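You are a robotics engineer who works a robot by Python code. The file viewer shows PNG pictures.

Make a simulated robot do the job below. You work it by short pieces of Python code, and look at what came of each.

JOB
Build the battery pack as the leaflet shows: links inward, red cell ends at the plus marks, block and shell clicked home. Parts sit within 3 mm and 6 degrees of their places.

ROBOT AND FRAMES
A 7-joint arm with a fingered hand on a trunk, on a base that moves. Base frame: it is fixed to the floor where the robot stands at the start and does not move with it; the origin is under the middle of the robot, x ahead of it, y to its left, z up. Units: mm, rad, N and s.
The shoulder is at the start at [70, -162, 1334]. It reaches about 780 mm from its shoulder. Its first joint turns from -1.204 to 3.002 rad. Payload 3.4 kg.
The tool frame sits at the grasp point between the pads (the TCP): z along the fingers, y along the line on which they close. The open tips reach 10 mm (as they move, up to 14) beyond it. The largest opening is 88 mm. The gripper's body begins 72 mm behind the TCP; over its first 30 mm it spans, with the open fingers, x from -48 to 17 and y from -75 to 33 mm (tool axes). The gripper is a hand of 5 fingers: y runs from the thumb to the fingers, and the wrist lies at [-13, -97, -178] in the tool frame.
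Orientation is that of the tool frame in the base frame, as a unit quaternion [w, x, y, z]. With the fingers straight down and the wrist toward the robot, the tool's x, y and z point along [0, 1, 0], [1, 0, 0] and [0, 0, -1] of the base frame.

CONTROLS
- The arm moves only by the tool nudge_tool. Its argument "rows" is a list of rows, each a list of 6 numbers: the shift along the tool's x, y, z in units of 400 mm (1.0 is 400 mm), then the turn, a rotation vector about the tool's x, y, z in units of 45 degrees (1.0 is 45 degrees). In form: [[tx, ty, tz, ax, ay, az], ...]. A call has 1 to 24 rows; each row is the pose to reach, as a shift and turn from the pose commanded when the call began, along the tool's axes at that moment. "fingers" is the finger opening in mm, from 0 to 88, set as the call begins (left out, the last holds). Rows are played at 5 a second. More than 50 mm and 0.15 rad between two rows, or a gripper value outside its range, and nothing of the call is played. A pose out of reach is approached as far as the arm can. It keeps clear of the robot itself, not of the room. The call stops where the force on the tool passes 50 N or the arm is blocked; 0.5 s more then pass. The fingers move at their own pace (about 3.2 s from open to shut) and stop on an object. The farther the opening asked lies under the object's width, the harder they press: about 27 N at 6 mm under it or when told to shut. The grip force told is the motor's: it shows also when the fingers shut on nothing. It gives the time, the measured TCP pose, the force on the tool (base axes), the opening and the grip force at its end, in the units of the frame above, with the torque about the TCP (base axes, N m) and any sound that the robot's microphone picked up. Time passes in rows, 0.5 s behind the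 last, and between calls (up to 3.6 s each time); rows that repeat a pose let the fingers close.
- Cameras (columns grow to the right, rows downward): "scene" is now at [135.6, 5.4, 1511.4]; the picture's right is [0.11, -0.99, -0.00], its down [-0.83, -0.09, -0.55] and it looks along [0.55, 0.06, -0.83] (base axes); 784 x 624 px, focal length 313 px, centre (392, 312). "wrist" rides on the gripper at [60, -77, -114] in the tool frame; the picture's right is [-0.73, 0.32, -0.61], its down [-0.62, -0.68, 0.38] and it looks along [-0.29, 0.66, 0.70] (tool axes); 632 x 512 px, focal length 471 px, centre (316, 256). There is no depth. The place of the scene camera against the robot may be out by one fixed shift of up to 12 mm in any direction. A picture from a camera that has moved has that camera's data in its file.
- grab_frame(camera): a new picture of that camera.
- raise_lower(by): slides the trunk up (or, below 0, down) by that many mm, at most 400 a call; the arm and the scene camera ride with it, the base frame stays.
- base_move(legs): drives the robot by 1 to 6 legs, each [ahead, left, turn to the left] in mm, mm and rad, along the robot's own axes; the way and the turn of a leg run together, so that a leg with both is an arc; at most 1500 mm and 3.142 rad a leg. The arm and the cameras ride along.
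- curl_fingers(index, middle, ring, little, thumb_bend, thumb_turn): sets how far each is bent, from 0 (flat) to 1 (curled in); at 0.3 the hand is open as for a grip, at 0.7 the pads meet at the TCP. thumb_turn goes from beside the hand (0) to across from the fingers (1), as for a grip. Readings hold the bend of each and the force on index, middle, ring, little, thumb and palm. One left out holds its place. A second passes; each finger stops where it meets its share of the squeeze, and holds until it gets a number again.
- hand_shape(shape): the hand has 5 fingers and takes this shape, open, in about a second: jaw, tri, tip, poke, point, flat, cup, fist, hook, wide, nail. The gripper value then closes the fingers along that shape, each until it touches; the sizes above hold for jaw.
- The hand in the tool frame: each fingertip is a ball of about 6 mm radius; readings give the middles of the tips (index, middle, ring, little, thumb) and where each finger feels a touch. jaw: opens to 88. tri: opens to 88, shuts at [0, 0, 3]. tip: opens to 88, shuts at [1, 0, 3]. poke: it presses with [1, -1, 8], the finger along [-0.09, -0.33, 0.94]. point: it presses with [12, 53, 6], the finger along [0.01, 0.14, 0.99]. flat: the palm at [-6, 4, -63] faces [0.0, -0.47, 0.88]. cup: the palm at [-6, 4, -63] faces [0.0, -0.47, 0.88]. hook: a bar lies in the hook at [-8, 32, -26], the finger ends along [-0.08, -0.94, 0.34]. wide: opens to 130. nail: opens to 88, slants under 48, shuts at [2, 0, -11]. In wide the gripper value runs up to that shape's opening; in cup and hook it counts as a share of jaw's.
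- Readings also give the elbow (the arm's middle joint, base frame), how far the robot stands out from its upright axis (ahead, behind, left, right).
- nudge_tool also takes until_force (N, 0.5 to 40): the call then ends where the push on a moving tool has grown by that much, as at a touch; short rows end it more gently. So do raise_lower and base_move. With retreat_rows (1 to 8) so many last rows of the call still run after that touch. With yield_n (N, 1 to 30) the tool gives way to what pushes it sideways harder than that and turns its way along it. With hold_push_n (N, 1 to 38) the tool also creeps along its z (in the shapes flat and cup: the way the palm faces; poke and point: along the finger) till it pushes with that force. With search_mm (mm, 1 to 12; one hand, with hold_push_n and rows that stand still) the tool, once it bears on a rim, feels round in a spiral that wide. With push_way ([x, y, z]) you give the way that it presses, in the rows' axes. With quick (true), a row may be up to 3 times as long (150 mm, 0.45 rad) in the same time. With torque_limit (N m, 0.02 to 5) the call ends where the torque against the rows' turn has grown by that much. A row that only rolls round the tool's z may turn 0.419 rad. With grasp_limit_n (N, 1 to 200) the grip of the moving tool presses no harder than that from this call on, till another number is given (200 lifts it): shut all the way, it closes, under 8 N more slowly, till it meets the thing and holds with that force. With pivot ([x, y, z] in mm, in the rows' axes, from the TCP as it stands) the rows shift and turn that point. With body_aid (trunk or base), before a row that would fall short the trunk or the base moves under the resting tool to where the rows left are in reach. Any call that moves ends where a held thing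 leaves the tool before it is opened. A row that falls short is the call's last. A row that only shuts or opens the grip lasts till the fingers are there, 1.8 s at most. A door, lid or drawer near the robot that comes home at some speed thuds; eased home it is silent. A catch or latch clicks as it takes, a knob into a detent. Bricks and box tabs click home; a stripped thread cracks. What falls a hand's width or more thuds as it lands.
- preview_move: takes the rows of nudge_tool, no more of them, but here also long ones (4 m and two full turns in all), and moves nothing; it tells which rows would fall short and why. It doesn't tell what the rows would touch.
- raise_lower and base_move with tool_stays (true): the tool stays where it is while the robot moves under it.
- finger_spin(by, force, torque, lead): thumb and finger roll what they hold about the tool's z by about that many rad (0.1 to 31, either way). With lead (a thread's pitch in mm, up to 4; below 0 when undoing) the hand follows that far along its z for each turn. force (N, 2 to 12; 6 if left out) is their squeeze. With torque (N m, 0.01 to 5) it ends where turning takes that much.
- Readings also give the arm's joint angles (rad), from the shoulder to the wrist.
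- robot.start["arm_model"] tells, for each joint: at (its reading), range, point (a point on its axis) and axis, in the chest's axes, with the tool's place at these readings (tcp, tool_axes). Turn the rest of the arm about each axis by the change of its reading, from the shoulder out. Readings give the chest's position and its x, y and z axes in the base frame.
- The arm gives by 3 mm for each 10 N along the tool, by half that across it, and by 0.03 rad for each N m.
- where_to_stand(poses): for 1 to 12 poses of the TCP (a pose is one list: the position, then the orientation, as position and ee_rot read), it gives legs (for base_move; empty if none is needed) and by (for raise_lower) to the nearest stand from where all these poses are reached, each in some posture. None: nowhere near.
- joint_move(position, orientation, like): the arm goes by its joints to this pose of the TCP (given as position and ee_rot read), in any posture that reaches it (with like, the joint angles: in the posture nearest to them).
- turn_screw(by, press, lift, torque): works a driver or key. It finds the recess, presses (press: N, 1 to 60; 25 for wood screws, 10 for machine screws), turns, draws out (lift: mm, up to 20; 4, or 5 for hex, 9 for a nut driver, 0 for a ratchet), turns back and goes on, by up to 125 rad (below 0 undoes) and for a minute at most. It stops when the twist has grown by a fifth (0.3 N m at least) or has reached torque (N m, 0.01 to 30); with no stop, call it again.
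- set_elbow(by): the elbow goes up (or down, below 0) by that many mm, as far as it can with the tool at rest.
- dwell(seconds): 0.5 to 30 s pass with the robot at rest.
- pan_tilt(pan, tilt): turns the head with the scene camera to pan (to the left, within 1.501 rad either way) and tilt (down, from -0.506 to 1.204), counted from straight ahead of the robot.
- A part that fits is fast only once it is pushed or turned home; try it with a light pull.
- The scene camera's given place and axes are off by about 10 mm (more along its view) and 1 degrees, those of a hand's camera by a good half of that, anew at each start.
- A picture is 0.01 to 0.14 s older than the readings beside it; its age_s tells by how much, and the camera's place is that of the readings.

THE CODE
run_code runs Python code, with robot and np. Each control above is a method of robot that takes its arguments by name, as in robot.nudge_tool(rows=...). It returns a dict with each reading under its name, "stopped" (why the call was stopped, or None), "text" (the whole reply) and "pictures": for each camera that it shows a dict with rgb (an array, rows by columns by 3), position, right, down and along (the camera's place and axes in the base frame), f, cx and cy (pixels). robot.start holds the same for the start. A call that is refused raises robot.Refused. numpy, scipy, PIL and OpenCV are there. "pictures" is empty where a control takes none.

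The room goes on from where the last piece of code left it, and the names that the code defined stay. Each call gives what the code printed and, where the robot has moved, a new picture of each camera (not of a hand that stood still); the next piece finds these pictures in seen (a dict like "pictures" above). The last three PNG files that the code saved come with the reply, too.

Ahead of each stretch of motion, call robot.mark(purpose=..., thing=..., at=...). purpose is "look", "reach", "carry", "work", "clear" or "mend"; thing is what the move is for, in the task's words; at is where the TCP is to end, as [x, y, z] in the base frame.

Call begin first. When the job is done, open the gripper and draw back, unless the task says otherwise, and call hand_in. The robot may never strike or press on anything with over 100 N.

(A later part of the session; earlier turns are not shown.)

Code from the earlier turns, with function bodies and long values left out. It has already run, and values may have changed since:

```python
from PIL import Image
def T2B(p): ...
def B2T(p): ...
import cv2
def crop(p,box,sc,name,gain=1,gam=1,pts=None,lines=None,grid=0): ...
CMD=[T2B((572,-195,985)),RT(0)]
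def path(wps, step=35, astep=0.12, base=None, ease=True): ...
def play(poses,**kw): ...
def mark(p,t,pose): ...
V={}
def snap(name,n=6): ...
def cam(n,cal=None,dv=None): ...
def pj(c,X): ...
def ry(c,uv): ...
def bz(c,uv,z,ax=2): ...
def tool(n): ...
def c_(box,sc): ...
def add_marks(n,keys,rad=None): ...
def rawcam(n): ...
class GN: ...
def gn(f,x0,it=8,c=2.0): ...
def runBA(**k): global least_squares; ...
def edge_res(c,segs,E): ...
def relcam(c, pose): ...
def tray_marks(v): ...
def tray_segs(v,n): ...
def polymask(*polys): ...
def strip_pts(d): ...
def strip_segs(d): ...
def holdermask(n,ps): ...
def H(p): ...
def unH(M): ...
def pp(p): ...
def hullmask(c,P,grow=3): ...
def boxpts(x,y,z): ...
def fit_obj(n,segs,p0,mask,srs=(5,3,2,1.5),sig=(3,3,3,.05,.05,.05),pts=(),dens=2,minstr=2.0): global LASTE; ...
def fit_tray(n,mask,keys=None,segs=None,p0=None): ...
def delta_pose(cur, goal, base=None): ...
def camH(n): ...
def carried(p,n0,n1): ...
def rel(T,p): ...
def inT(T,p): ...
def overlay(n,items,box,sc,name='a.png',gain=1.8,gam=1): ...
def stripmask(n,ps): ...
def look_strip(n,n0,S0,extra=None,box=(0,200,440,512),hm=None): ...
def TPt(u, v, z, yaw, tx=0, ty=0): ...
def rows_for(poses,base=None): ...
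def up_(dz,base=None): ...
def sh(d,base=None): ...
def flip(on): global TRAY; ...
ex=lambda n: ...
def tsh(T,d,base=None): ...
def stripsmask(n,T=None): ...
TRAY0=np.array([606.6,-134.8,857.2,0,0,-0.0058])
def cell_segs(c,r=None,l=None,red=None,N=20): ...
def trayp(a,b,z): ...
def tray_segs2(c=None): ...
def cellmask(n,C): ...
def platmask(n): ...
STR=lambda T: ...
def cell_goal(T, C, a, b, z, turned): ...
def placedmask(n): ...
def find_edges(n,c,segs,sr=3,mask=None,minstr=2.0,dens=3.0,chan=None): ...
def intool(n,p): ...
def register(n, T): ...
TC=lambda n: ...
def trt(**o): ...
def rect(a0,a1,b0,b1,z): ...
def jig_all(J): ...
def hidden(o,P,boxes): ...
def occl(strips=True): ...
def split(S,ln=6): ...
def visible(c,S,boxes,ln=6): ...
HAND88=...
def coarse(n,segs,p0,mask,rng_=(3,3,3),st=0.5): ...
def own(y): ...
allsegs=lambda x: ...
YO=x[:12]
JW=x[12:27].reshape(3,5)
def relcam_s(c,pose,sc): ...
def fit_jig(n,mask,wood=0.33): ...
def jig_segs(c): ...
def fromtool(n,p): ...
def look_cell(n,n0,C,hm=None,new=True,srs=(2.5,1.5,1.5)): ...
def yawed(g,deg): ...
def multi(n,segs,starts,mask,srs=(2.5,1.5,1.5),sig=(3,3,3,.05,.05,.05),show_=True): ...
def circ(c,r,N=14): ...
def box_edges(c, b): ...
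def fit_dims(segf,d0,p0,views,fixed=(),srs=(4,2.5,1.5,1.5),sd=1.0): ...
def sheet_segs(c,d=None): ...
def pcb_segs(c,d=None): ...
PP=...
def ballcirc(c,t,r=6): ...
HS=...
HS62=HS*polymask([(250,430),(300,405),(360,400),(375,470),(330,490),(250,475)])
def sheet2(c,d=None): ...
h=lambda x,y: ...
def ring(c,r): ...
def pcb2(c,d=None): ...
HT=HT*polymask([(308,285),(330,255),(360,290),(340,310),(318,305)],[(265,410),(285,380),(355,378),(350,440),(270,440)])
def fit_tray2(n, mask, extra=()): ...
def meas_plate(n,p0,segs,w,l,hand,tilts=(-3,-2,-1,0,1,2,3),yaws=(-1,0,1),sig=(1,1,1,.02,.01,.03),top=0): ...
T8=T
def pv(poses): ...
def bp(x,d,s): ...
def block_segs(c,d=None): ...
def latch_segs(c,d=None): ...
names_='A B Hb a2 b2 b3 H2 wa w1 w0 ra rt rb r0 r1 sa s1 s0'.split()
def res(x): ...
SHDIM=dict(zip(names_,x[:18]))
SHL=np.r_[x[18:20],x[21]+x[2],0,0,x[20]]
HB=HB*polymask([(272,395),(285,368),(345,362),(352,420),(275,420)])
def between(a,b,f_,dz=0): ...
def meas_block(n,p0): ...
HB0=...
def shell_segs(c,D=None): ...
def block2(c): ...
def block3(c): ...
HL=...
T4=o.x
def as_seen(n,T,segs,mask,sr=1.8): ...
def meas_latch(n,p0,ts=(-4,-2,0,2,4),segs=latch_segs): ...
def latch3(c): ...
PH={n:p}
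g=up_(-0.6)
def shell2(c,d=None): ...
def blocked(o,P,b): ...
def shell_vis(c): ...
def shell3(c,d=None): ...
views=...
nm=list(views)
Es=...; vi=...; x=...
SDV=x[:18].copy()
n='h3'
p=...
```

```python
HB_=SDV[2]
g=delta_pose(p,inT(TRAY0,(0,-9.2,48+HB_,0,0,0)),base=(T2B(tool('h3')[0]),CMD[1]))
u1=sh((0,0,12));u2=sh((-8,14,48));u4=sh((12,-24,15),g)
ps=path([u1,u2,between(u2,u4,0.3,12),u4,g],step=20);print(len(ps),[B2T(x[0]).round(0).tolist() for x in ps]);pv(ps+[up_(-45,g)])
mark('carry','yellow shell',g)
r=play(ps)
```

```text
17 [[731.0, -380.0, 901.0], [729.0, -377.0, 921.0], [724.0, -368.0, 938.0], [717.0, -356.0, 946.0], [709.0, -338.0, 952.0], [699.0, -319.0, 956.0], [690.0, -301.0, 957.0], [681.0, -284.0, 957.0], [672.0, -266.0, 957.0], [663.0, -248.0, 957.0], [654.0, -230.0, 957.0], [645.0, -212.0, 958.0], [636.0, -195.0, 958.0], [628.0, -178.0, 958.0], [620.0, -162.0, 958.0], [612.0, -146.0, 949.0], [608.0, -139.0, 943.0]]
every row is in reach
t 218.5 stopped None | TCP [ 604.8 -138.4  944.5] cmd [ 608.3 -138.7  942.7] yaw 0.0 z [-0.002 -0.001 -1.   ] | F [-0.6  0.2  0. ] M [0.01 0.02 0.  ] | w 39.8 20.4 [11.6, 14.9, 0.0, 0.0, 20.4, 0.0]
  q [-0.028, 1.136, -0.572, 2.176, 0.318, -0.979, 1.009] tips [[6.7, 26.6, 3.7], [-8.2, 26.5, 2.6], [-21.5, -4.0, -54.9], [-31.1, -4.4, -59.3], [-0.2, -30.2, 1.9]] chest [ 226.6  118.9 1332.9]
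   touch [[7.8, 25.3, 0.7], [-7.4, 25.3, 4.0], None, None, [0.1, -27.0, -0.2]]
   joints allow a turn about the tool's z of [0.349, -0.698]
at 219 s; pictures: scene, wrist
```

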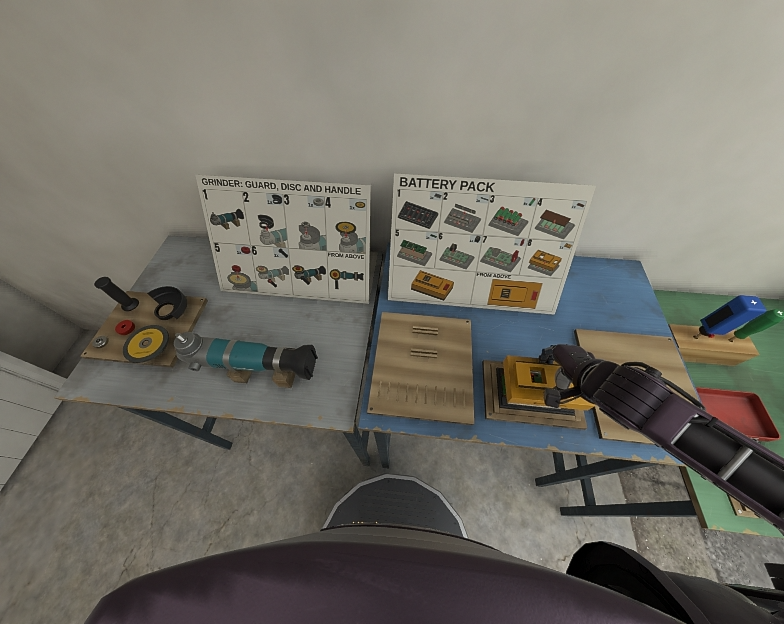

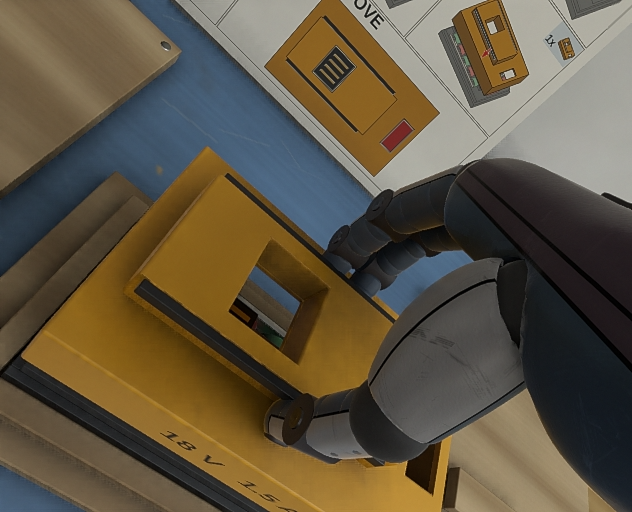

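```python
snap('h4')
def shellmask(n,p):
    c=relcam(cam(n),p);return HS*hullmask(c,boxpts((-SDV[0],SDV[0]),(-SDV[1],SDV[1]),(-HB_,0))+boxpts((-26,26),(-36,66),(15,)),2)
def meas_shell(n,p0,tilts=(-2,-1,0,1,2),yaws=(-1,0,1),rolls=(0,)):
    p=multi(n,shell3,[inT(inT(p0,(0,5,7,np.radians(a),np.radians(b),np.radians(y))),(0,-5,-7,0,0,0)) for a in tilts for y in yaws for b in rolls],HS,srs=(3,2,1.5,1.2),sig=(2,2,2,.02,.02,.02))
    m=shellmask(n,p);T=fit_tray(n,m);r_=rel(inT(T,(0,-8.2,0,0,0,0)),p)
    print('tray',pp(T),'\nshell',pp(r_),'bottom',inT(r_,(0,0,-HB_,0,0,0))[:3].round(2))
    print(' corners NL,FL,FR,NR',[(inT(r_,(a,b,-HB_,0,0,0))[:3]-[a,b,0]).round(2).tolist() for a,b in((-40,71.5),(40,71.5),(40,-71.5),(-40,-71.5))])
    overlay(n,[(p,shell3),(T,tray_lines(n,T))],(0,100,500,512),3,'a.png',gain=1.3)
    PH[n]=p;return p,T
fit_tray=fit_jig
def tray_lines(n,T):
    c=relcam(cam(n),T);return [g for _,g in visible(c,jig_all(JW)+own(YO),occl(2))]
p,T=meas_shell('h4',carried(PH['h3'],'h3','h4'))
```

```text
748.4 [  -5.25   -1.75    8.61 -179.66   -0.18   90.05]
748.3 [  -5.25   -1.75    8.61 -179.66   -0.18   90.05]
748.3 [  -5.25   -1.75    8.61 -179.66   -0.18   90.05]
748.2 [  -5.25   -1.75    8.61 -179.66   -0.18   90.05]
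  jig n 74 340 med 0.11 0.37
tray [ 606.44 -135.51  859.97    0.01    0.03   -0.37] 
shell [-3.08 -1.62 75.38  0.27  0.17  0.29] bottom [-3.16 -1.49 46.51]
 corners NL,FL,FR,NR [[-3.52, -1.69, 46.97], [-3.52, -1.29, 46.73], [-2.81, -1.28, 46.05], [-2.81, -1.68, 46.29]]
at 219 s; pictures: a.png
```

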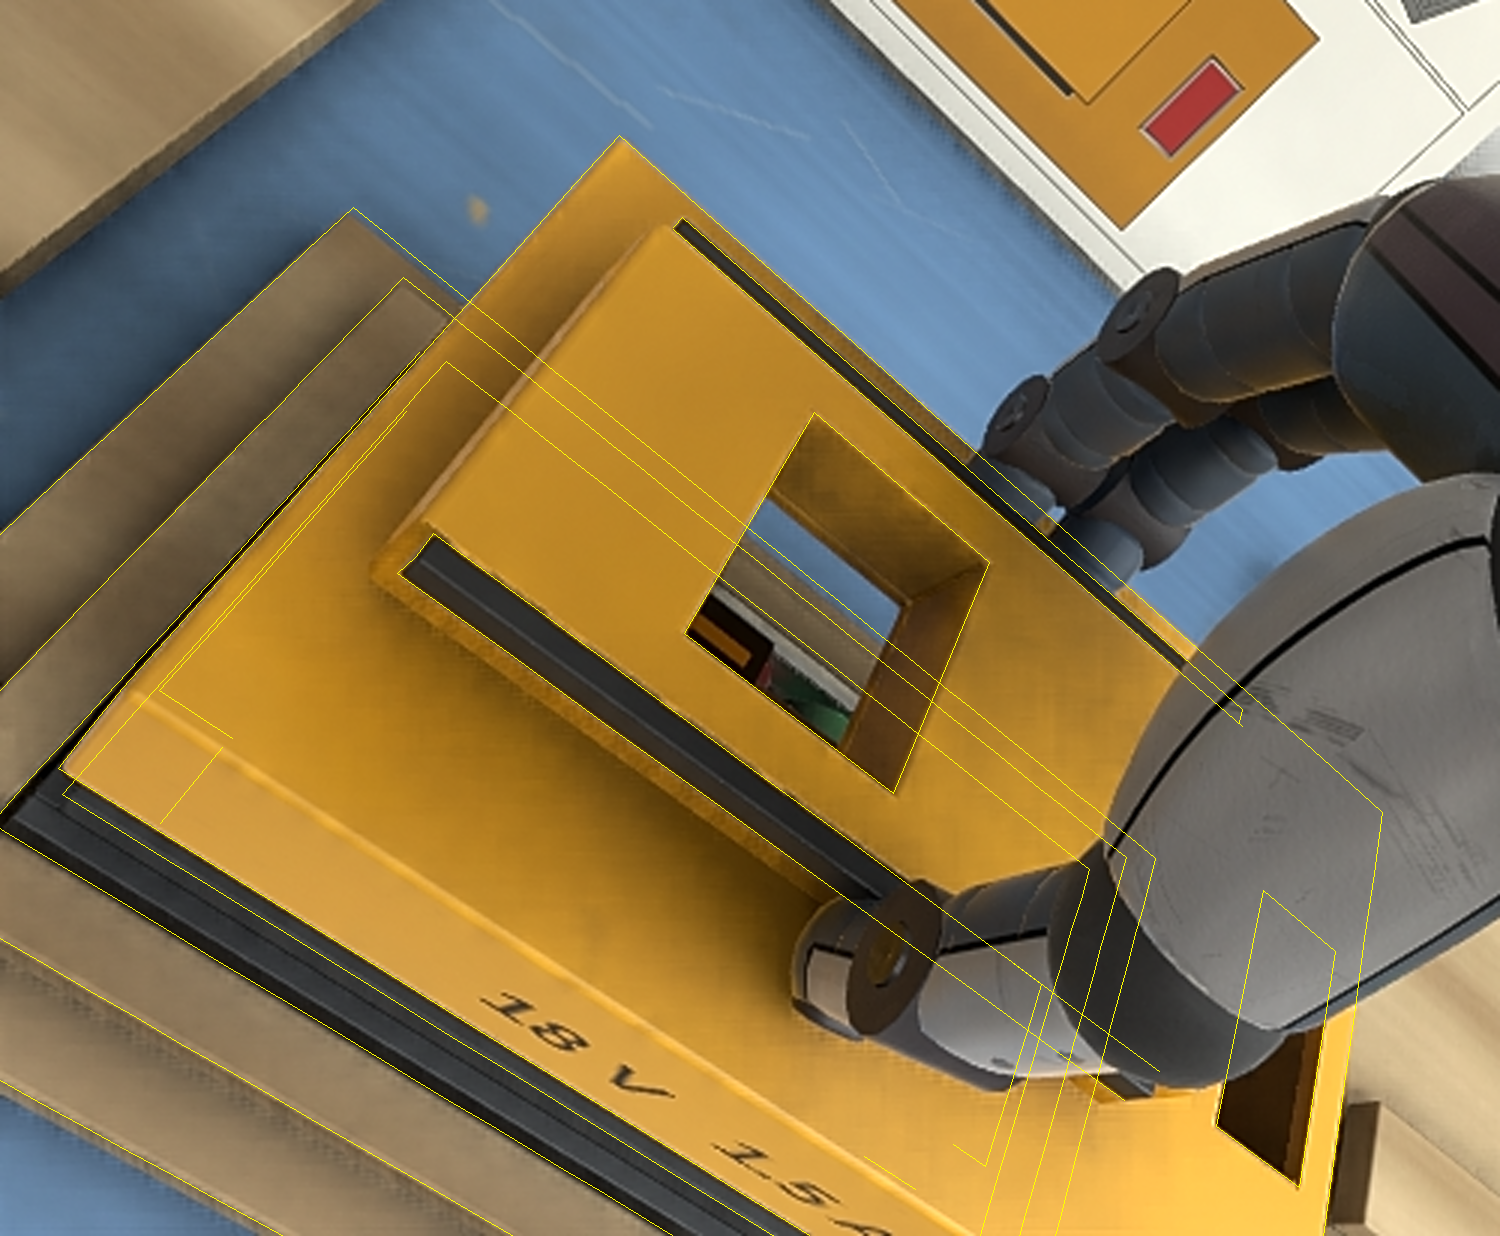

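```python
def ortho(n,T,ar,br,z,sc=20,gain=3):
    c=relcam(cam(n),T);A,B=np.meshgrid(np.arange(ar[1],ar[0],-1/sc),np.arange(br[1],br[0],-1/sc),indexing='ij')
    u=pj(c,np.stack([A,B,np.full_like(A,z)],-1)).astype(np.float32)-0.5
    return np.clip(cv2.remap(np.asarray(V[n]['rgb'],np.float32),u[...,0],u[...,1],cv2.INTER_CUBIC)*gain,0,255)
print(JW,YO);print([(np.round(g[0],1).tolist(),np.round(g[1],1).tolist()) for g in jig_all(JW)[:16]])
TT={}
for n,m in(('p5',HT*hullmask(relcam(cam('p5'),PP['p5']),boxpts((-22,22),(-62,62),(0,)))),('b8',HB*polymask([(245,370),(285,300),(325,285),(375,325),(350,380)])),('b11',HB*polymask([(245,370),(285,300),(325,285),(375,325),(350,380)])),('b12',HB0),('h4',shellmask('h4',PH['h4']))):
    TT[n]=fit_jig(n,m);print(n,pp(TT[n]))
ims=[ortho(n,TT[n],(-50,-30),(52,72),6,14,2.5) for n in TT]
ims2=[ortho(n,TT[n],(-50,-30),(52,72),13.6,14,2.5) for n in TT]
for im in ims+ims2:
    for a in(-44,-39.9):im[int((-30-a)*14),::6]=(255,255,0)
    for b in(67.1,63.2):im[::6,int((72-b)*14)]=(255,255,0)
Image.fromarray(np.vstack([np.hstack(ims),np.hstack(ims2)]).astype(np.uint8)).save('a.png')
```

```text
[[ -64.706   64.414 -108.217   90.859   -4.238]
 [ -53.898   53.524  -93.945   76.727    4.569]
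 [ -44.275   44.001  -83.415   67.155    4.683]] [ 39.899 -79.624  63.194  13.756  25.748  62.662  18.317  15.48  -76.83   52.629   8.8     1.222]
[([-64.7, -108.2, -4.2], [64.4, -108.2, -4.2]), ([64.4, -108.2, -4.2], [64.4, 90.9, -4.2]), ([64.4, 90.9, -4.2], [-64.7, 90.9, -4.2]), ([-64.7, 90.9, -4.2], [-64.7, -108.2, -4.2]), ([-53.9, -93.9, 4.6], [53.5, -93.9, 4.6]), ([53.5, -93.9, 4.6], [53.5, 76.7, 4.6]), ([53.5, 76.7, 4.6], [-53.9, 76.7, 4.6]), ([-53.9, 76.7, 4.6], [-53.9, -93.9, 4.6]), ([-44.3, -83.4, 4.7], [44.0, -83.4, 4.7]), ([44.0, -83.4, 4.7], [44.0, 67.2, 4.7]), ([44.0, 67.2, 4.7], [-44.3, 67.2, 4.7]), ([-44.3, 67.2, 4.7], [-44.3, -83.4, 4.7])]
  jig n 195 695 med 0.15 0.34
p5 [ 606.19 -135.35  858.94    0.15    0.07   -0.24]
  jig n 250 778 med 0.2 0.48
b8 [ 606.18 -135.54  858.7     0.02    0.2    -0.28]
  jig n 258 778 med 0.3 0.47
b11 [ 607.14 -134.65  855.8     0.19    0.54   -0.22]
  jig n 292 781 med 0.52 0.62
b12 [ 606.93 -136.09  856.56    0.14    0.11   -0.24]
  jig n 74 340 med 0.11 0.37
h4 [ 606.44 -135.51  859.97    0.01    0.03   -0.37]
at 219 s; pictures: a.png
```

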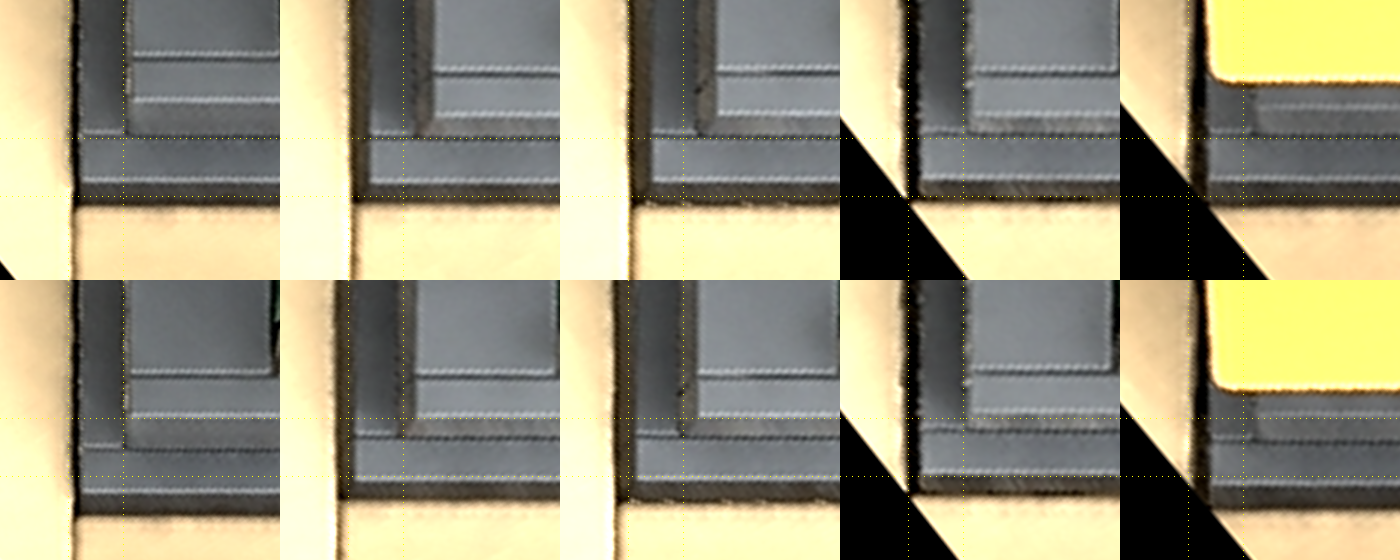

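```python
from scipy.ndimage import gaussian_filter1d as gf
def prof(n,T,P0,dirn,along,z,r=(-6,6),half=6):
    c=relcam(cam(n),T);s_=np.arange(r[0],r[1],0.05);t_=np.linspace(-half,half,41)
    X=np.r_[P0,z]+s_[:,None,None]*np.r_[dirn,0]+t_[None,:,None]*np.r_[along,0]
    u=pj(c,X).astype(np.float32)-0.5
    g=cv2.remap(np.asarray(V[n]['rgb'],np.float32),u[...,0],u[...,1],cv2.INTER_CUBIC,borderValue=(np.nan,)*3).mean(1)
    return s_,g
def pk(s_,y,lo,hi):
    k=(s_>lo)&(s_<hi)
    return np.nan if np.isnan(y[k]).any() else round(float(s_[k][np.argmax(y[k])]),2)
TT['l4']=T4;TT['p8']=T8
for n in('p5','p8','b11','b12','h4','l4'):
    out=[]
    for b in(55,35,15,-5,-25,-45,-65):
        s_,g_=prof(n,TT[n],(-42,b),(1,0),(0,1),6,(-4,4.5));y=g_.mean(1);s_=s_-42;d1=np.gradient(y);d2=gf(y,3,order=2)
        out.append((b,pk(s_,-d1,-45.6,-43.6),pk(s_,d1,-43.8,-42.3),pk(s_,d2,-40.6,-38.9)))
    print(n,out)
for n in('p5','p8','b11','b12','h4'):
    out=[]
    for a in(-41,-20,0,20,35):
        s_,g_=prof(n,TT[n],(a,66),(0,1),(1,0),6,(-4,3),1 if a==-41 else 4);y=g_.mean(1);s_=s_+66;d1=np.gradient(y)
        out.append((a,pk(s_,d1,66.5,68.5),pk(s_,-d1,65,67)))
    print(n,relcam(cam(n),TT[n])[0].round(0),out)
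```

```text
p5 [(55, -44.75, -43.0, -39.8), (35, -44.8, -43.0, -39.75), (15, -44.8, -42.95, -39.75), (-5, -44.85, -42.95, -39.75), (-25, nan, nan, -39.7), (-45, nan, nan, nan), (-65, nan, nan, nan)]
p8 [(55, nan, nan, nan), (35, nan, -43.05, -39.85), (15, -44.7, -43.05, -39.85), (-5, -44.7, -43.05, -39.8), (-25, -44.7, -43.05, -39.8), (-45, nan, -43.05, -39.75), (-65, nan, nan, nan)]
b11 [(55, -44.75, -43.0, -39.8), (35, -44.75, -42.95, -39.8), (15, -44.8, -43.0, -39.8), (-5, nan, -43.0, -39.8), (-25, nan, nan, nan), (-45, nan, nan, nan), (-65, nan, nan, nan)]
b12 [(55, -44.55, -42.85, -39.65), (35, -44.6, -42.9, -39.7), (15, -44.65, -42.95, -39.7), (-5, -44.7, -43.0, -39.75), (-25, -44.75, -43.05, -39.8), (-45, nan, nan, -39.85), (-65, nan, nan, nan)]
h4 [(55, -44.8, -42.95, -39.75), (35, -44.8, -42.95, -39.75), (15, -44.8, -42.95, -39.75), (-5, -44.85, -42.95, -39.75), (-25, -44.85, -43.0, -39.8), (-45, nan, nan, nan), (-65, nan, nan, nan)]
l4 [(55, -45.2, -43.5, -40.2), (35, -45.25, -43.4, -40.25), (15, -45.2, -43.4, -40.2), (-5, -45.15, -43.35, -40.2), (-25, -45.1, -43.4, -40.2), (-45, -45.1, -43.4, -40.2), (-65, -45.1, -43.4, -40.15)]
p5 [-87.  66. 155.] [(-41, 67.05, 66.4), (-20, 66.95, 66.45), (0, 67.1, 66.45), (20, 67.05, 66.45), (35, 67.0, 66.4)]
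p8 [-87.  37. 196.] [(-41, nan, nan), (-20, nan, nan), (0, 66.9, 66.35), (20, 67.0, 66.35), (35, 67.0, 66.3)]
b11 [-72.  90. 171.] [(-41, 67.2, 65.45), (-20, 67.2, 66.75), (0, 67.25, 66.7), (20, 67.15, 66.6), (35, 67.1, 65.4)]
b12 [-71.  66. 211.] [(-41, 67.4, 66.35), (-20, 67.65, 66.35), (0, 67.6, 66.3), (20, 67.5, 66.25), (35, 67.45, 66.25)]
h4 [-88.  61. 205.] [(-41, nan, 65.75), (-20, 67.1, 66.35), (0, 67.15, 66.45), (20, 67.15, 66.55), (35, 67.25, 66.7)]
at 219 s; pictures: none, as the robot has not moved
```

```python
c5=relcam(cam('p5'),TT['p5']);c8=relcam(cam('p8'),T8)
mp5=HT*hullmask(relcam(cam('p5'),PP['p5']),boxpts((-22,22),(-62,62),(0,)))
cor=bz(c5,np.array([215,5.]),-7);print(cor,bz(c5,np.array([5,162.]),-7),bz(c8,np.array([151,15.]),-7),bz(c8,np.array([5,120.]),-7))
LINES=[((-30,90.9,-4.2),(64,90.9,-4.2)),((64.4,90,-4.2),(64.4,75,-4.2)),((-40,76.7,4.6),(53,76.7,4.6)),((-43,67.1,4.6),(43,67.1,4.6)),((-44.4,66,4.6),(-44.4,-30,4.6)),((-53.9,60,4.6),(-53.9,0,4.6))]
REF=as_seen('p5',TT['p5'],LINES,mp5,2.5)
for g_ in REF:print(np.round(g_,2).tolist())
# landmarks by tracking between p5, p8, b12, s4 and h4
def gray(n):
    g_=np.asarray(V[n]['rgb'],np.float32).mean(2);l=np.log(g_+8);l=l-cv2.GaussianBlur(l,(0,0),6);return np.clip(128+l*220,0,255).astype(np.uint8)
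crop(V['h4'],(100,0,460,220),4,'a.png',gain=1.2);crop(V['p5'],(130,0,490,220),4,'b.png',gain=1.0);crop(V['p8'],(70,0,430,220),4,'c.png',gain=1.0)
```

```text
[165.429 115.303  -7.   ] [  7.293 113.93   -7.   ] [170.086 117.224  -7.   ] [ 46.562 112.678  -7.   ]
[[-20.57, 91.1, -4.2], [62.81, 90.92, -4.2]]
[[64.35, 89.21, -4.2], [64.4, 76.27, -4.2]]
[[-39.46, 76.7, 4.6], [39.58, 76.54, 4.6]]
[[-42.52, 66.96, 4.6], [41.59, 67.11, 4.6]]
[[-44.36, 65.48, 4.6], [-44.51, -21.78, 4.6]]
[[-54.07, 59.45, 4.6], [-54.16, 0.91, 4.6]]
at 219 s; pictures: a.png, b.png, c.png
```

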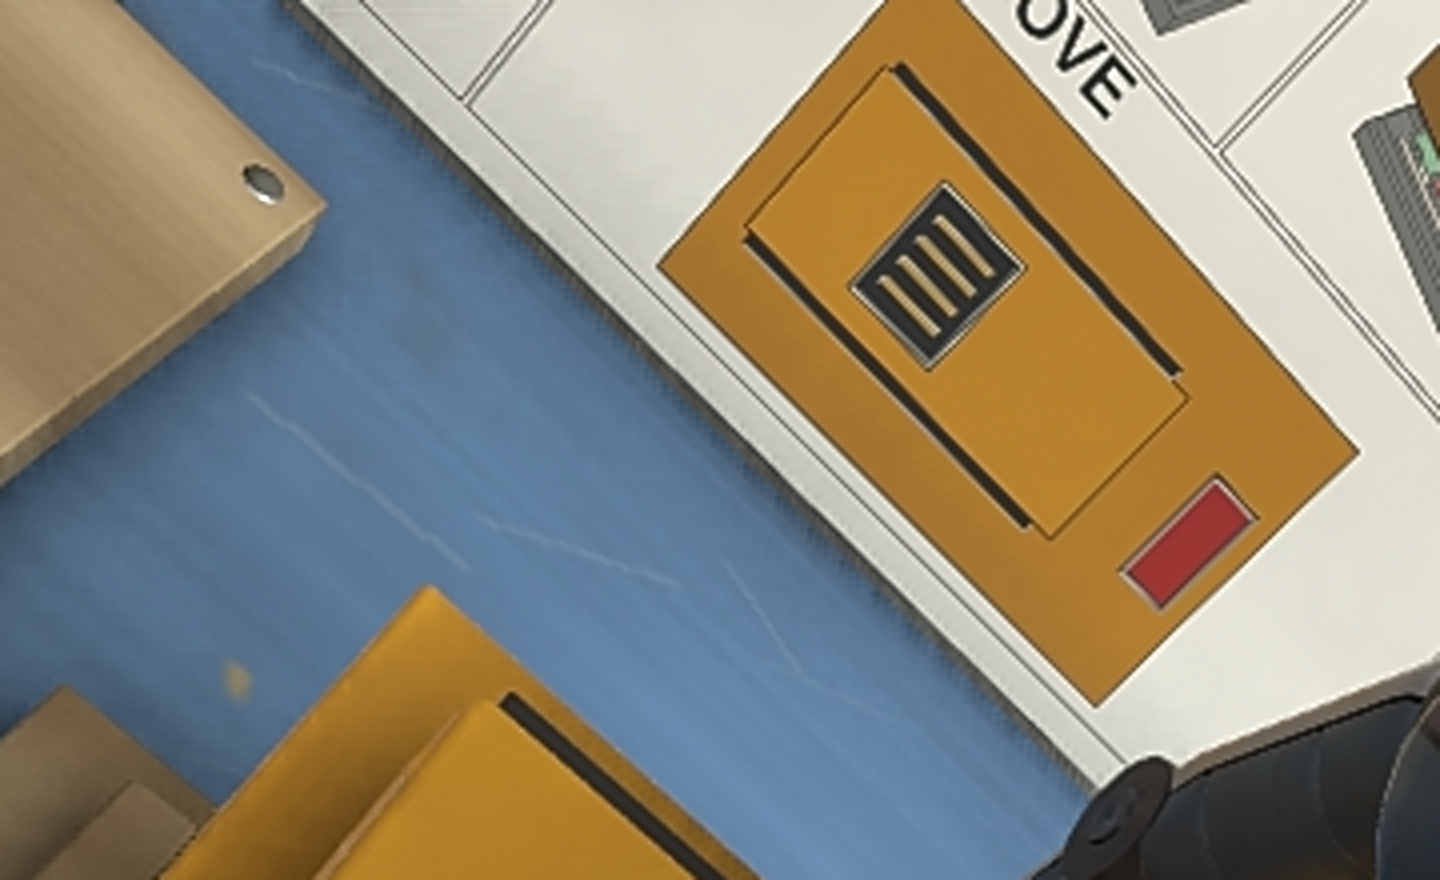

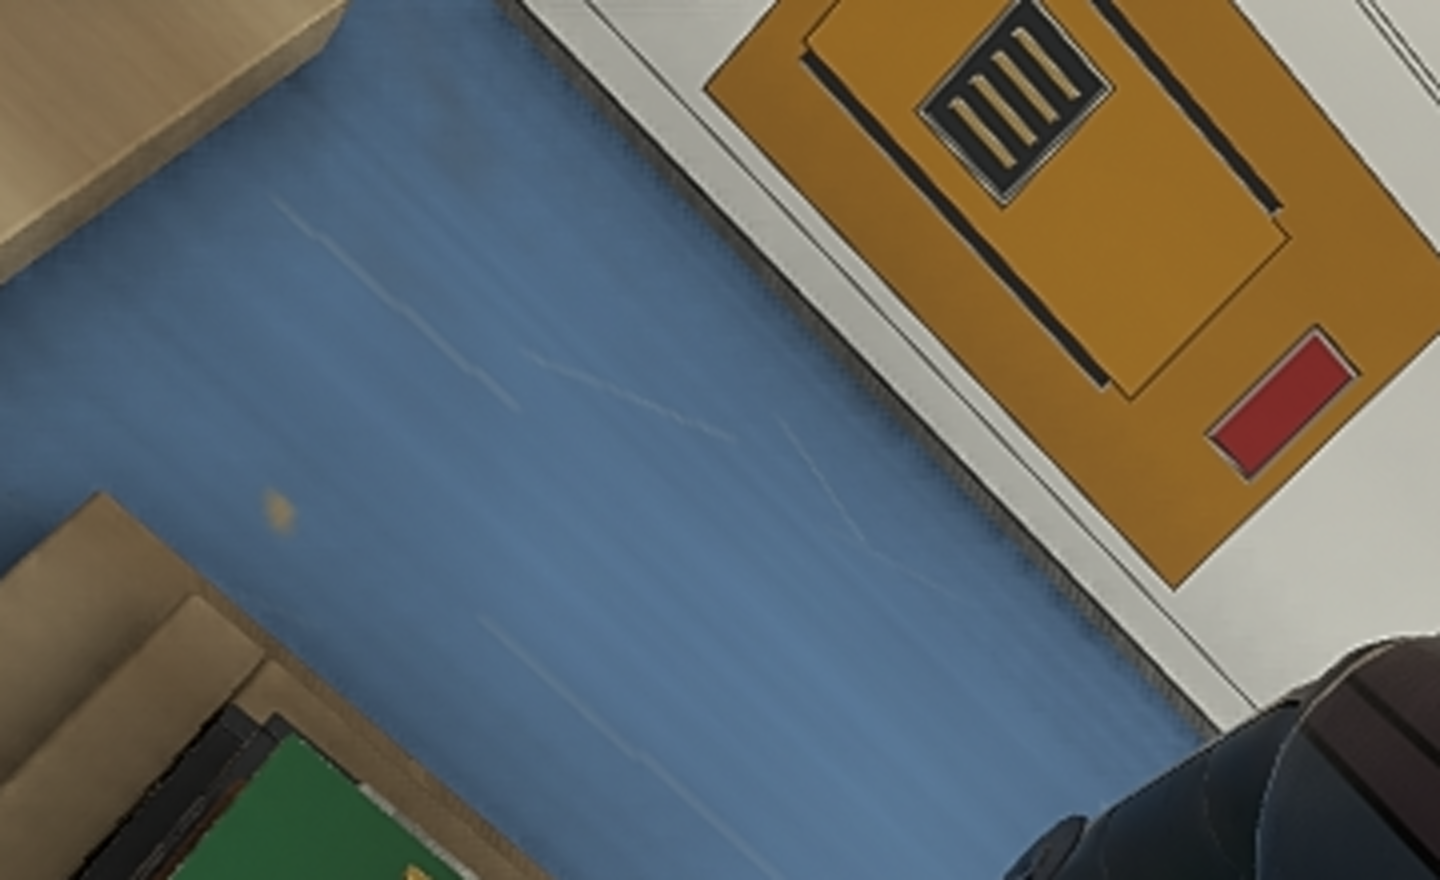

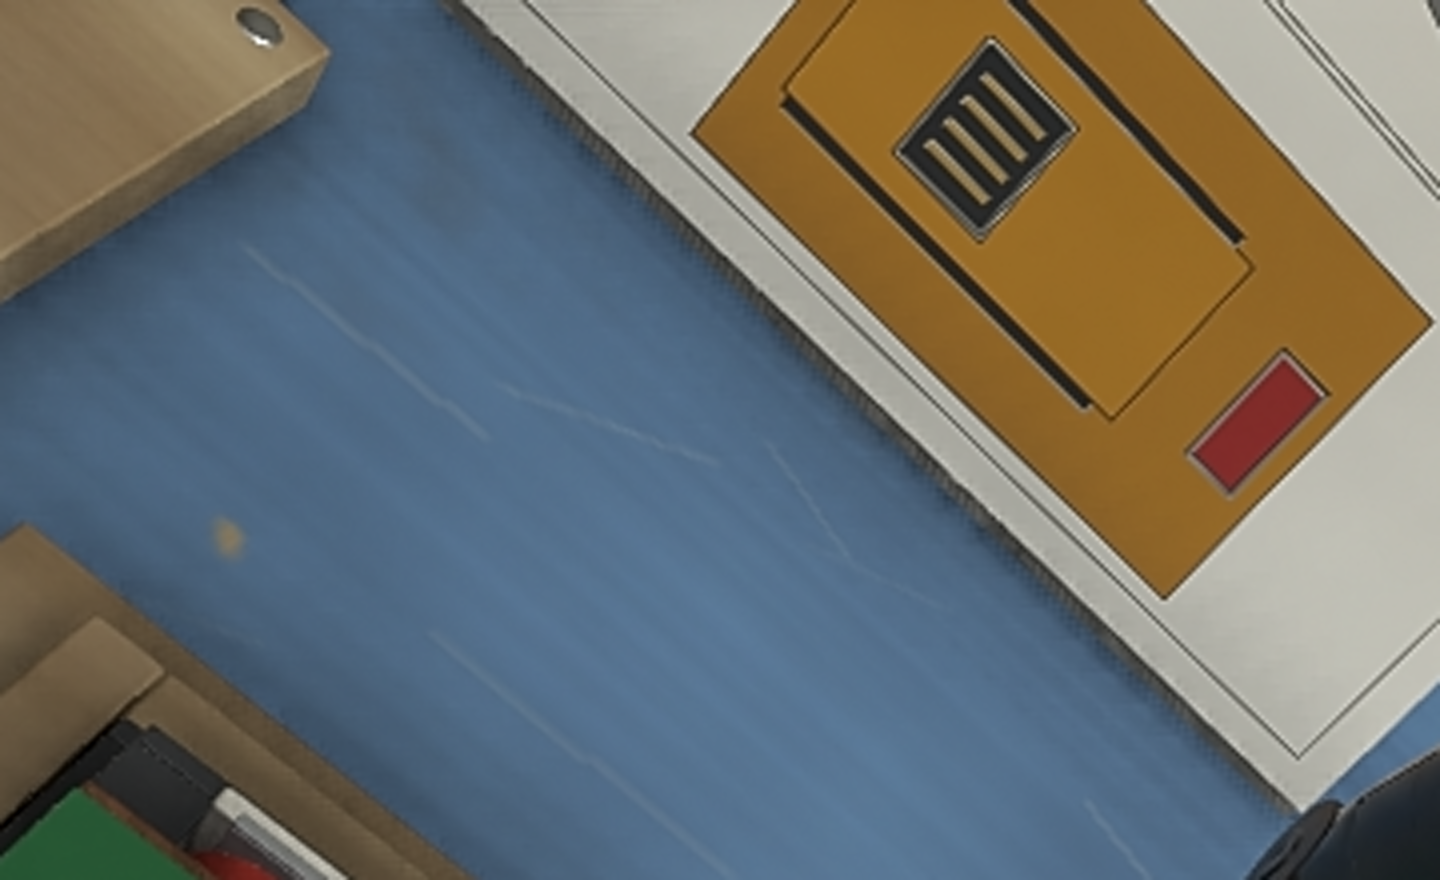

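```python
fb_=c_((130,0,490,220),4);fc_=c_((70,0,430,220),4)
L5=[fb_(*u) for u in[(705,90),(1174,590),(1002,205),(1280,400),(1280,212),(1106,387),(280,513),(102,492),(325,48)]]
L8=[fc_(*u) for u in[(691,133),(1164,600),(979,240),(1257,422),(1243,241),(1087,408),(229,540),(28,523),(306,102)]]
def trc(obs):
    A=np.zeros((3,3));b=np.zeros(3)
    for c,uv in obs:
        o,d=ry(c,uv);M=np.eye(3)-np.outer(d,d);A+=M;b+=M@o
    return np.linalg.solve(A,b)
LM=[trc([(c5,u),(c8,v)]) for u,v in zip(L5,L8)]
nl=np.cross(LM[1]-LM[0],LM[4]-LM[0]);nl/=np.linalg.norm(nl);NRM=[nl]*6+[np.array([0,0,1.])]*3
def track(n,c,i,R=9,sr=9):
    X=LM[i];nn=NRM[i];o5,d5=ry(c5,L5[i]);X=o5+d5*((X-o5)@nn)/(d5@nn)
    u0=pj(c,X)
    if not(R+2<u0[0]<632-R-2 and R+2<u0[1]<512-R-2):return None
    q=np.array([[-9,-9],[9,-9],[9,9],[-9,9.]])+u0;Xs=[]
    for u in q:o,d=ry(c,u);Xs.append(o+d*((X-o)@nn)/(d@nn))
    Hm=cv2.getPerspectiveTransform((q-u0).astype(np.float32),pj(c5,np.array(Xs)).astype(np.float32))
    k=4;gr=lambda R:np.stack(np.meshgrid(*[np.arange(-R*k,R*k+1)/k]*2),-1).astype(np.float32)
    u5=cv2.perspectiveTransform(gr(R),Hm)-0.5;t=cv2.remap(np.asarray(V['p5']['rgb'],np.float32),u5[...,0],u5[...,1],cv2.INTER_CUBIC,borderMode=cv2.BORDER_REPLICATE)
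    u=(gr(R+sr)+u0-0.5).astype(np.float32);im=cv2.remap(np.asarray(V[n]['rgb'],np.float32),u[...,0],u[...,1],cv2.INTER_CUBIC,borderMode=cv2.BORDER_REPLICATE)
    m=cv2.matchTemplate(im,t,cv2.TM_CCOEFF_NORMED);y,x=np.unravel_index(m.argmax(),m.shape)
    return u0+np.array([x,y])/k-sr if m.max()>0.85 else None
TT['s9']=fit_jig('s9',HS62);TT['p4']=fit_jig('p4',mp5);TT['w2']=TRAY0;TT['w3']=TRAY0
rv=['p5','p4','p8','s9','b8','w2','w3'];CV={n:relcam(cam(n),TT[n]) for n in rv}
OBL={(n,i):track(n,CV[n],i) for n in rv for i in range(9)};OBL={k:u for k,u in OBL.items() if u is not None}
for i in range(9):
    ob=[(CV[n],u) for (n,j),u in OBL.items() if j==i];X=trc(ob);print(i,X.round(1),[round(float(np.linalg.norm(pj(c,X)-u)),1) for c,u in ob])
    o5,d5=ry(c5,L5[i]);LM[i]=o5+d5*((X-o5)@d5)
def fit_tray(n,m):
    T=coarse(n,REF,TRAY0,m,(3,3,1));c=relcam(cam(n),T);pts=[(LM[i],track(n,c,i),0.4) for i in range(9)];pts=[q for q in pts if q[1] is not None and m[int(q[1][1]),int(q[1][0])]>0]
    T=gn(lambda x:np.concatenate([(pj(relcam(cam(n),x),P)-u) for P,u,_ in pts]+[(x-T)/np.array([.5,.5,1,.01,.01,.01])]),T.copy(),c=50).x
    T=fit_obj(n,REF,T,m,srs=(2.5,1.5,1.2),sig=(3,3,3,.01,.01,.01),pts=pts*4,dens=3)
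    print('  lm',[round(float(np.linalg.norm(pj(relcam(cam(n),T),P)-u)),1) for P,u,_ in pts]);TT[n]=T
    return inT(T,(0.15,-0.9,0,0,0,0))
def tray_lines(n,T): return [(np.array(a)-[0.15,-0.9,0],np.array(b)-[0.15,-0.9,0]) for a,b in REF]
p,T=meas_shell('h4',PH['h4'],tilts=(0,),yaws=(0,));fit_tray('b12',HB0);fit_tray('b11',HB)
ims=[ortho(n,TT[n],(-50,-30),(52,72),z,16,2.5) for z in(6,13.6) for n in('p5','b11','b12','h4')]
for im in ims:
    for a in(-43.1,-39.8):im[int((-30-a)*16),::6]=(255,255,0)
    for b in(65.6,62.3):im[::6,int((72-b)*16)]=(255,255,0)
Image.fromarray(np.vstack([np.hstack(ims[:4]),np.hstack(ims[4:])]).astype(np.uint8)).save('b.png')
```

```text
jig n 190 675 med 0.11 0.28
  jig n 160 655 med 0.13 0.37
0 [214.6  73.4   0.3] [0.2, 0.1, 0.3, 0.2, 0.2, 0.5, 0.5]
1 [214.9 -42.8  -0.2] [0.1, 0.1, 0.2, 0.1, 0.3, 0.0]
2 [225.5  26.3  19. ] [0.3, 0.3, 0.3, 0.2, 0.4, 0.2, 0.7]
3 [231.4 -31.3  29.7] [0.2, 4.1, 2.1, 2.5, 4.9, 0.4, 0.6]
4 [241.   -8.2  46.3] [0.1, 0.5, 0.4, 0.2, 0.2, 0.2, 0.7]
5 [221.3  -7.6  13.1] [0.2, 0.0, 0.3, 0.2, 0.3, 0.2, 0.5]
6 [ 91.4  76.9 -15.2] [0.1, 0.1, 0.2, 0.2, 0.1, 0.3, 0.3]
7 [64.1 90.7 -4.2] [0.2, 0.6, 0.5, 0.2, 0.2, 0.4, 0.5]
8 [158.8 113.7  -6.9] [1.1, 1.0, 1.5, 0.4, 2.1, 1.1, 2.1]
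748.0 [  -5.25   -1.75    8.61 -179.66   -0.18   90.05]
  fit n 242 med 0.08 rms 0.19 sd [0.067 0.026 0.273 0.001 0.001 0.   ]
  lm [0.1, 0.1, 0.2, 1.6, 0.2, 0.1, 0.1, 0.2, 0.1]
tray [ 607.21 -136.12  856.81    0.21   -0.12   -0.33] 
shell [-3.65 -0.75 78.57  0.08  0.33  0.24] bottom [-3.81 -0.71 49.71]
 corners NL,FL,FR,NR [[-4.11, -0.88, 50.03], [-4.12, -0.54, 49.57], [-3.51, -0.54, 49.38], [-3.51, -0.88, 49.84]]
  fit n 302 med 0.13 rms 0.25 sd [0.039 0.017 0.25  0.001 0.001 0.   ]
  lm [0.2, 0.1, 0.1, 2.4, 0.1, 0.2, 0.2, 0.3, 0.3]
  fit n 328 med 0.16 rms 0.24 sd [0.039 0.016 0.209 0.001 0.001 0.   ]
  lm [0.4, 0.2, 0.2, 0.3, 0.2, 0.1, 0.1, 0.1, 2.9]
at 219 s; pictures: a.png, b.png
```

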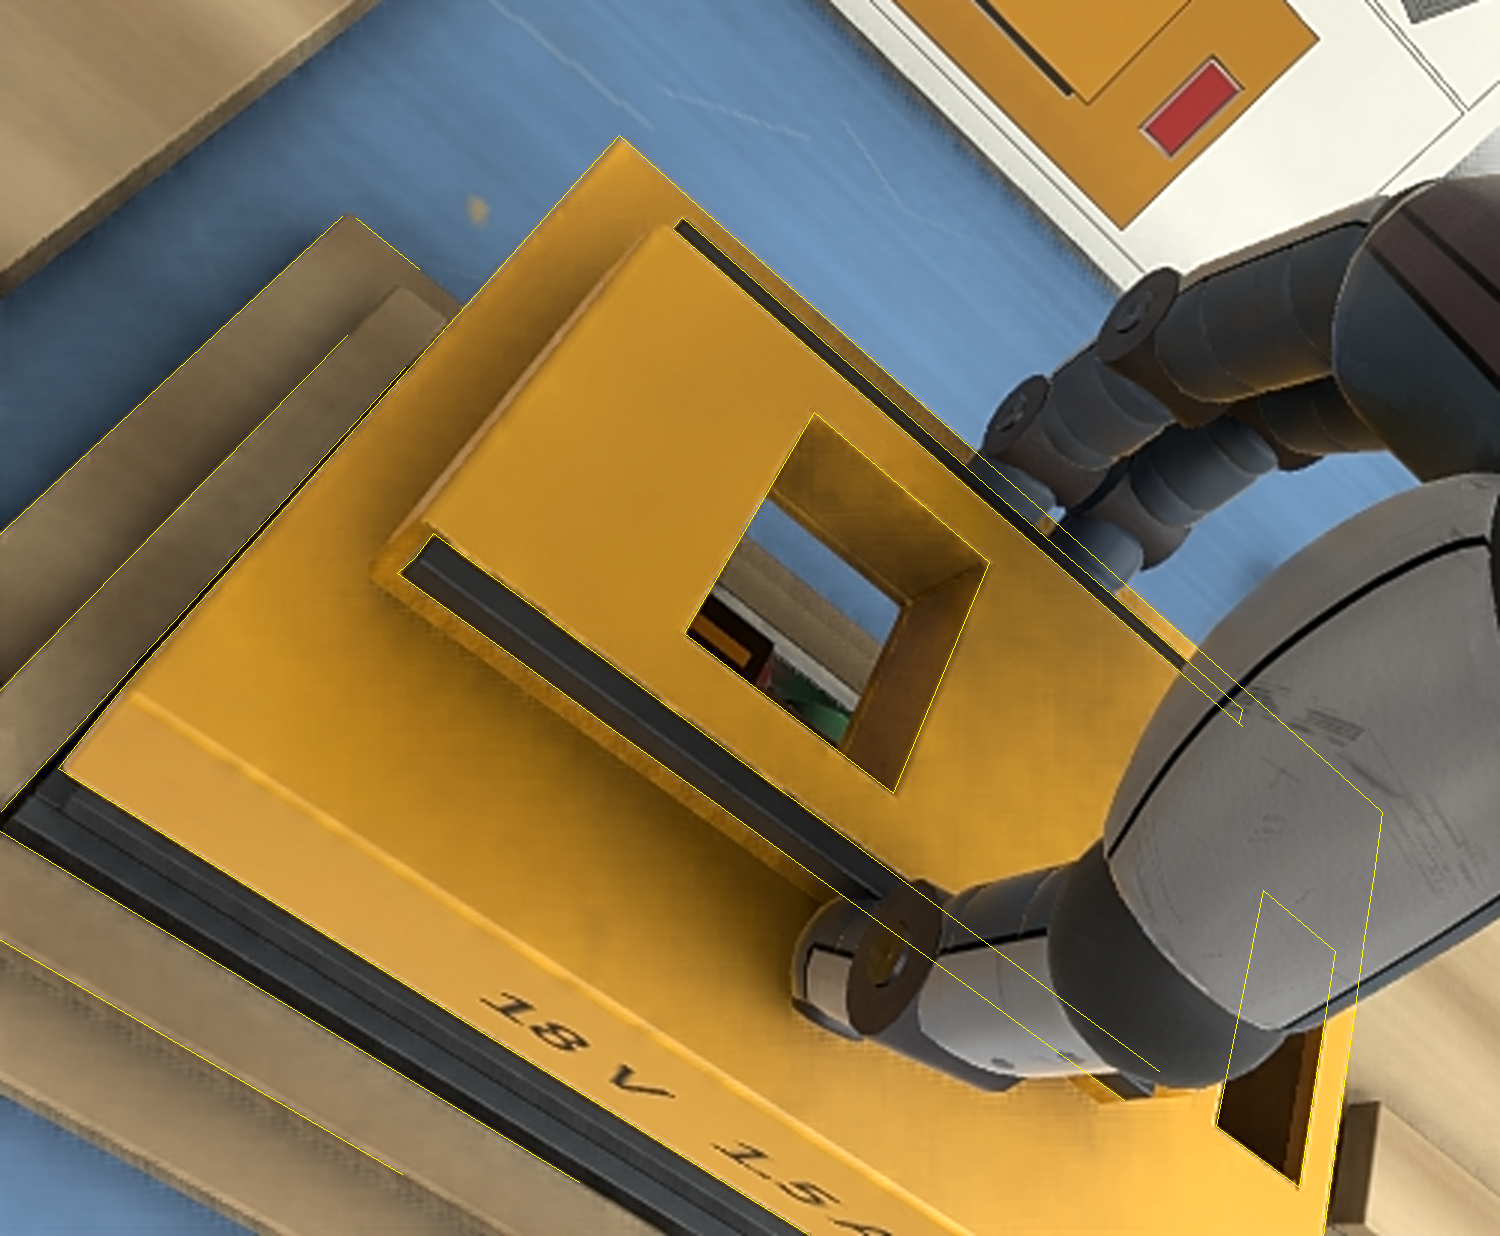

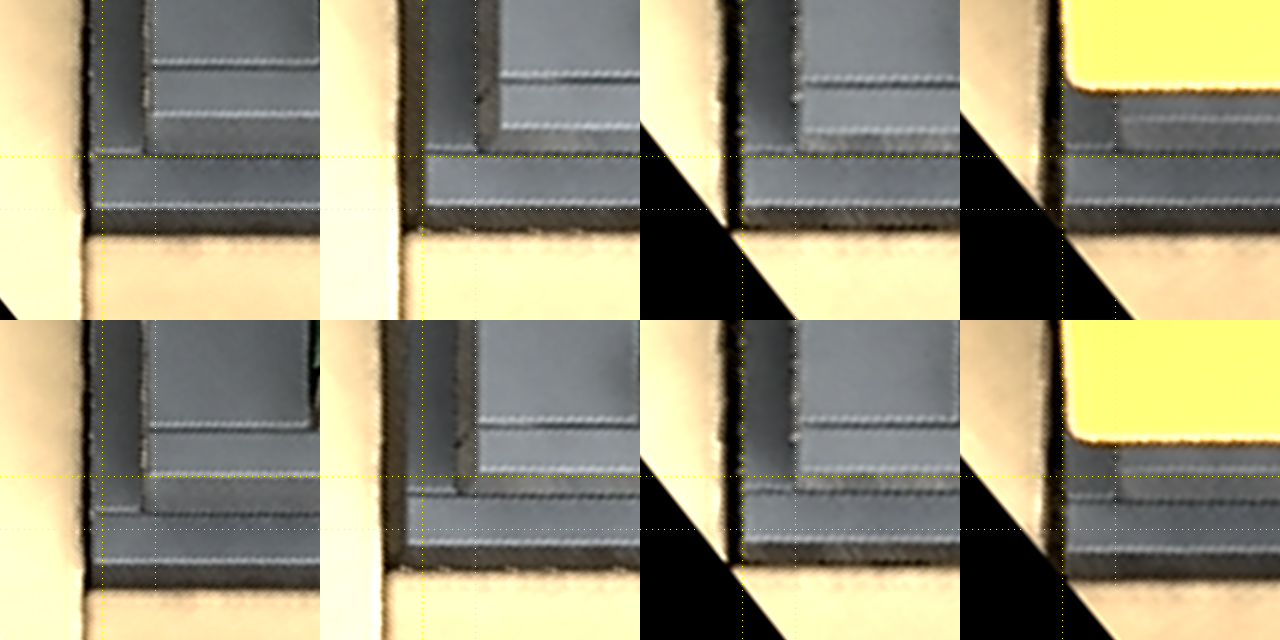

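```python
TOFF=(0.25,-0.9,0,0,0,0)
def fit_tray(n,m):
    T=coarse(n,REF,TRAY0,m,(3,3,1));c=relcam(cam(n),T);pts=[(LM[i],track(n,c,i),0.4) for i in(0,1,2,4,5,6,7)];pts=[q for q in pts if q[1] is not None and m[int(q[1][1]),int(q[1][0])]>0]
    T=gn(lambda x:np.concatenate([(pj(relcam(cam(n),x),P)-u) for P,u,_ in pts]+[(x-T)/np.array([.5,.5,1,.01,.01,.01])]),T.copy(),c=50).x
    T=fit_obj(n,REF,T,m,srs=(2.5,1.5,1.2),sig=(3,3,3,.01,.01,.01),pts=pts*4,dens=3)
    print('  lm',[round(float(np.linalg.norm(pj(relcam(cam(n),T),P)-u)),1) for P,u,_ in pts]);TT[n]=T
    return inT(T,TOFF)
g0=delta_pose(p,inT(T,(-0.4,-8.3,41+HB_,0,0.002,0)));g=up_(-14,g0)
print(B2T(g[0]-CMD[0]))
mark('carry','yellow shell',g)
r=play(path([g0,g],step=4.5),until_force=2.5)
```

```text
[  3.27    0.647 -22.687]
t 220.5 stopped None | TCP [ 611.1 -137.7  922.3] cmd [ 611.6 -138.1  920. ] yaw -0.5 z [ 0.006 -0.008 -1.   ] | F [ 0.2  0.2 -0.6] M [0.03 0.02 0.01] | w 39.8 19.7 [12.5, 15.1, 0.0, 0.0, 20.5, 0.0]
  q [-0.01, 1.079, -0.614, 2.1, 0.258, -0.946, 1.009] tips [[6.7, 26.6, 3.7], [-8.2, 26.5, 2.6], [-21.3, -2.7, -55.2], [-31.1, -4.4, -59.3], [-0.2, -30.2, 1.9]] chest [ 226.6  118.9 1333. ]
   touch [[7.2, 25.9, 0.8], [-7.8, 24.8, 4.0], None, None, [0.3, -27.1, -1.0]]
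   joints allow a turn about the tool's z of [0.524, -0.698]
at 220 s; pictures: scene, wrist
```

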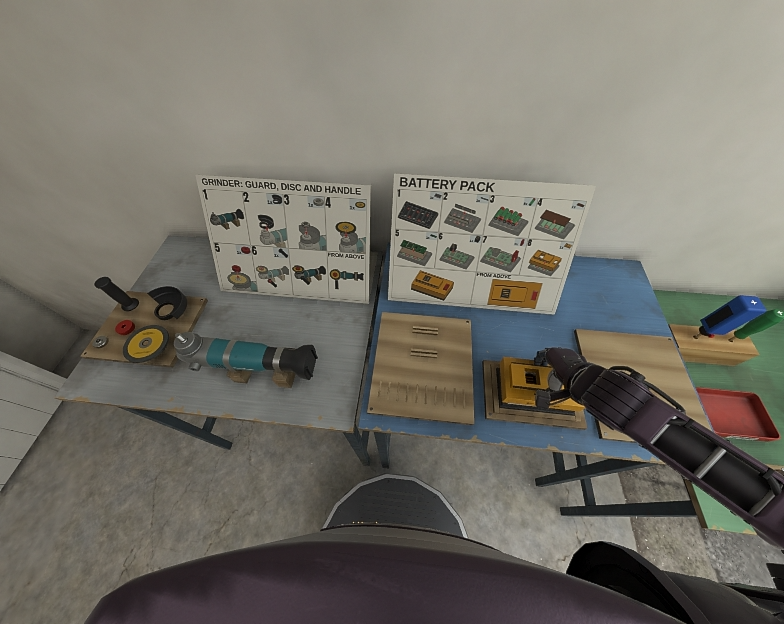

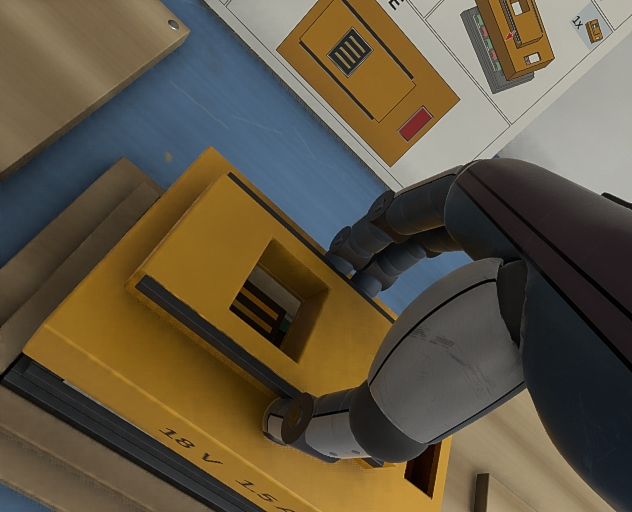

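```python
snap('h5');p,T=meas_shell('h5',carried(PH['h4'],'h4','h5'),tilts=(0,),yaws=(0,))
```

```text
697.6 [  -5.27   -1.78    8.59 -179.65   -0.23   91.11]
  fit n 254 med 0.08 rms 0.27 sd [0.056 0.024 0.233 0.001 0.001 0.   ]
  lm [0.0, 0.1, 0.1, 0.2, 0.2, 0.0, 0.2]
tray [ 606.61 -135.47  856.92    0.18   -0.06   -0.29] 
shell [ 1.96  0.52 55.9  -0.17 -0.16 -1.31] bottom [ 2.04  0.43 27.03]
 corners NL,FL,FR,NR [[3.69, 1.33, 26.71], [3.67, -0.5, 26.94], [0.4, -0.46, 27.35], [0.42, 1.37, 27.13]]
at 220 s; pictures: a.png
```

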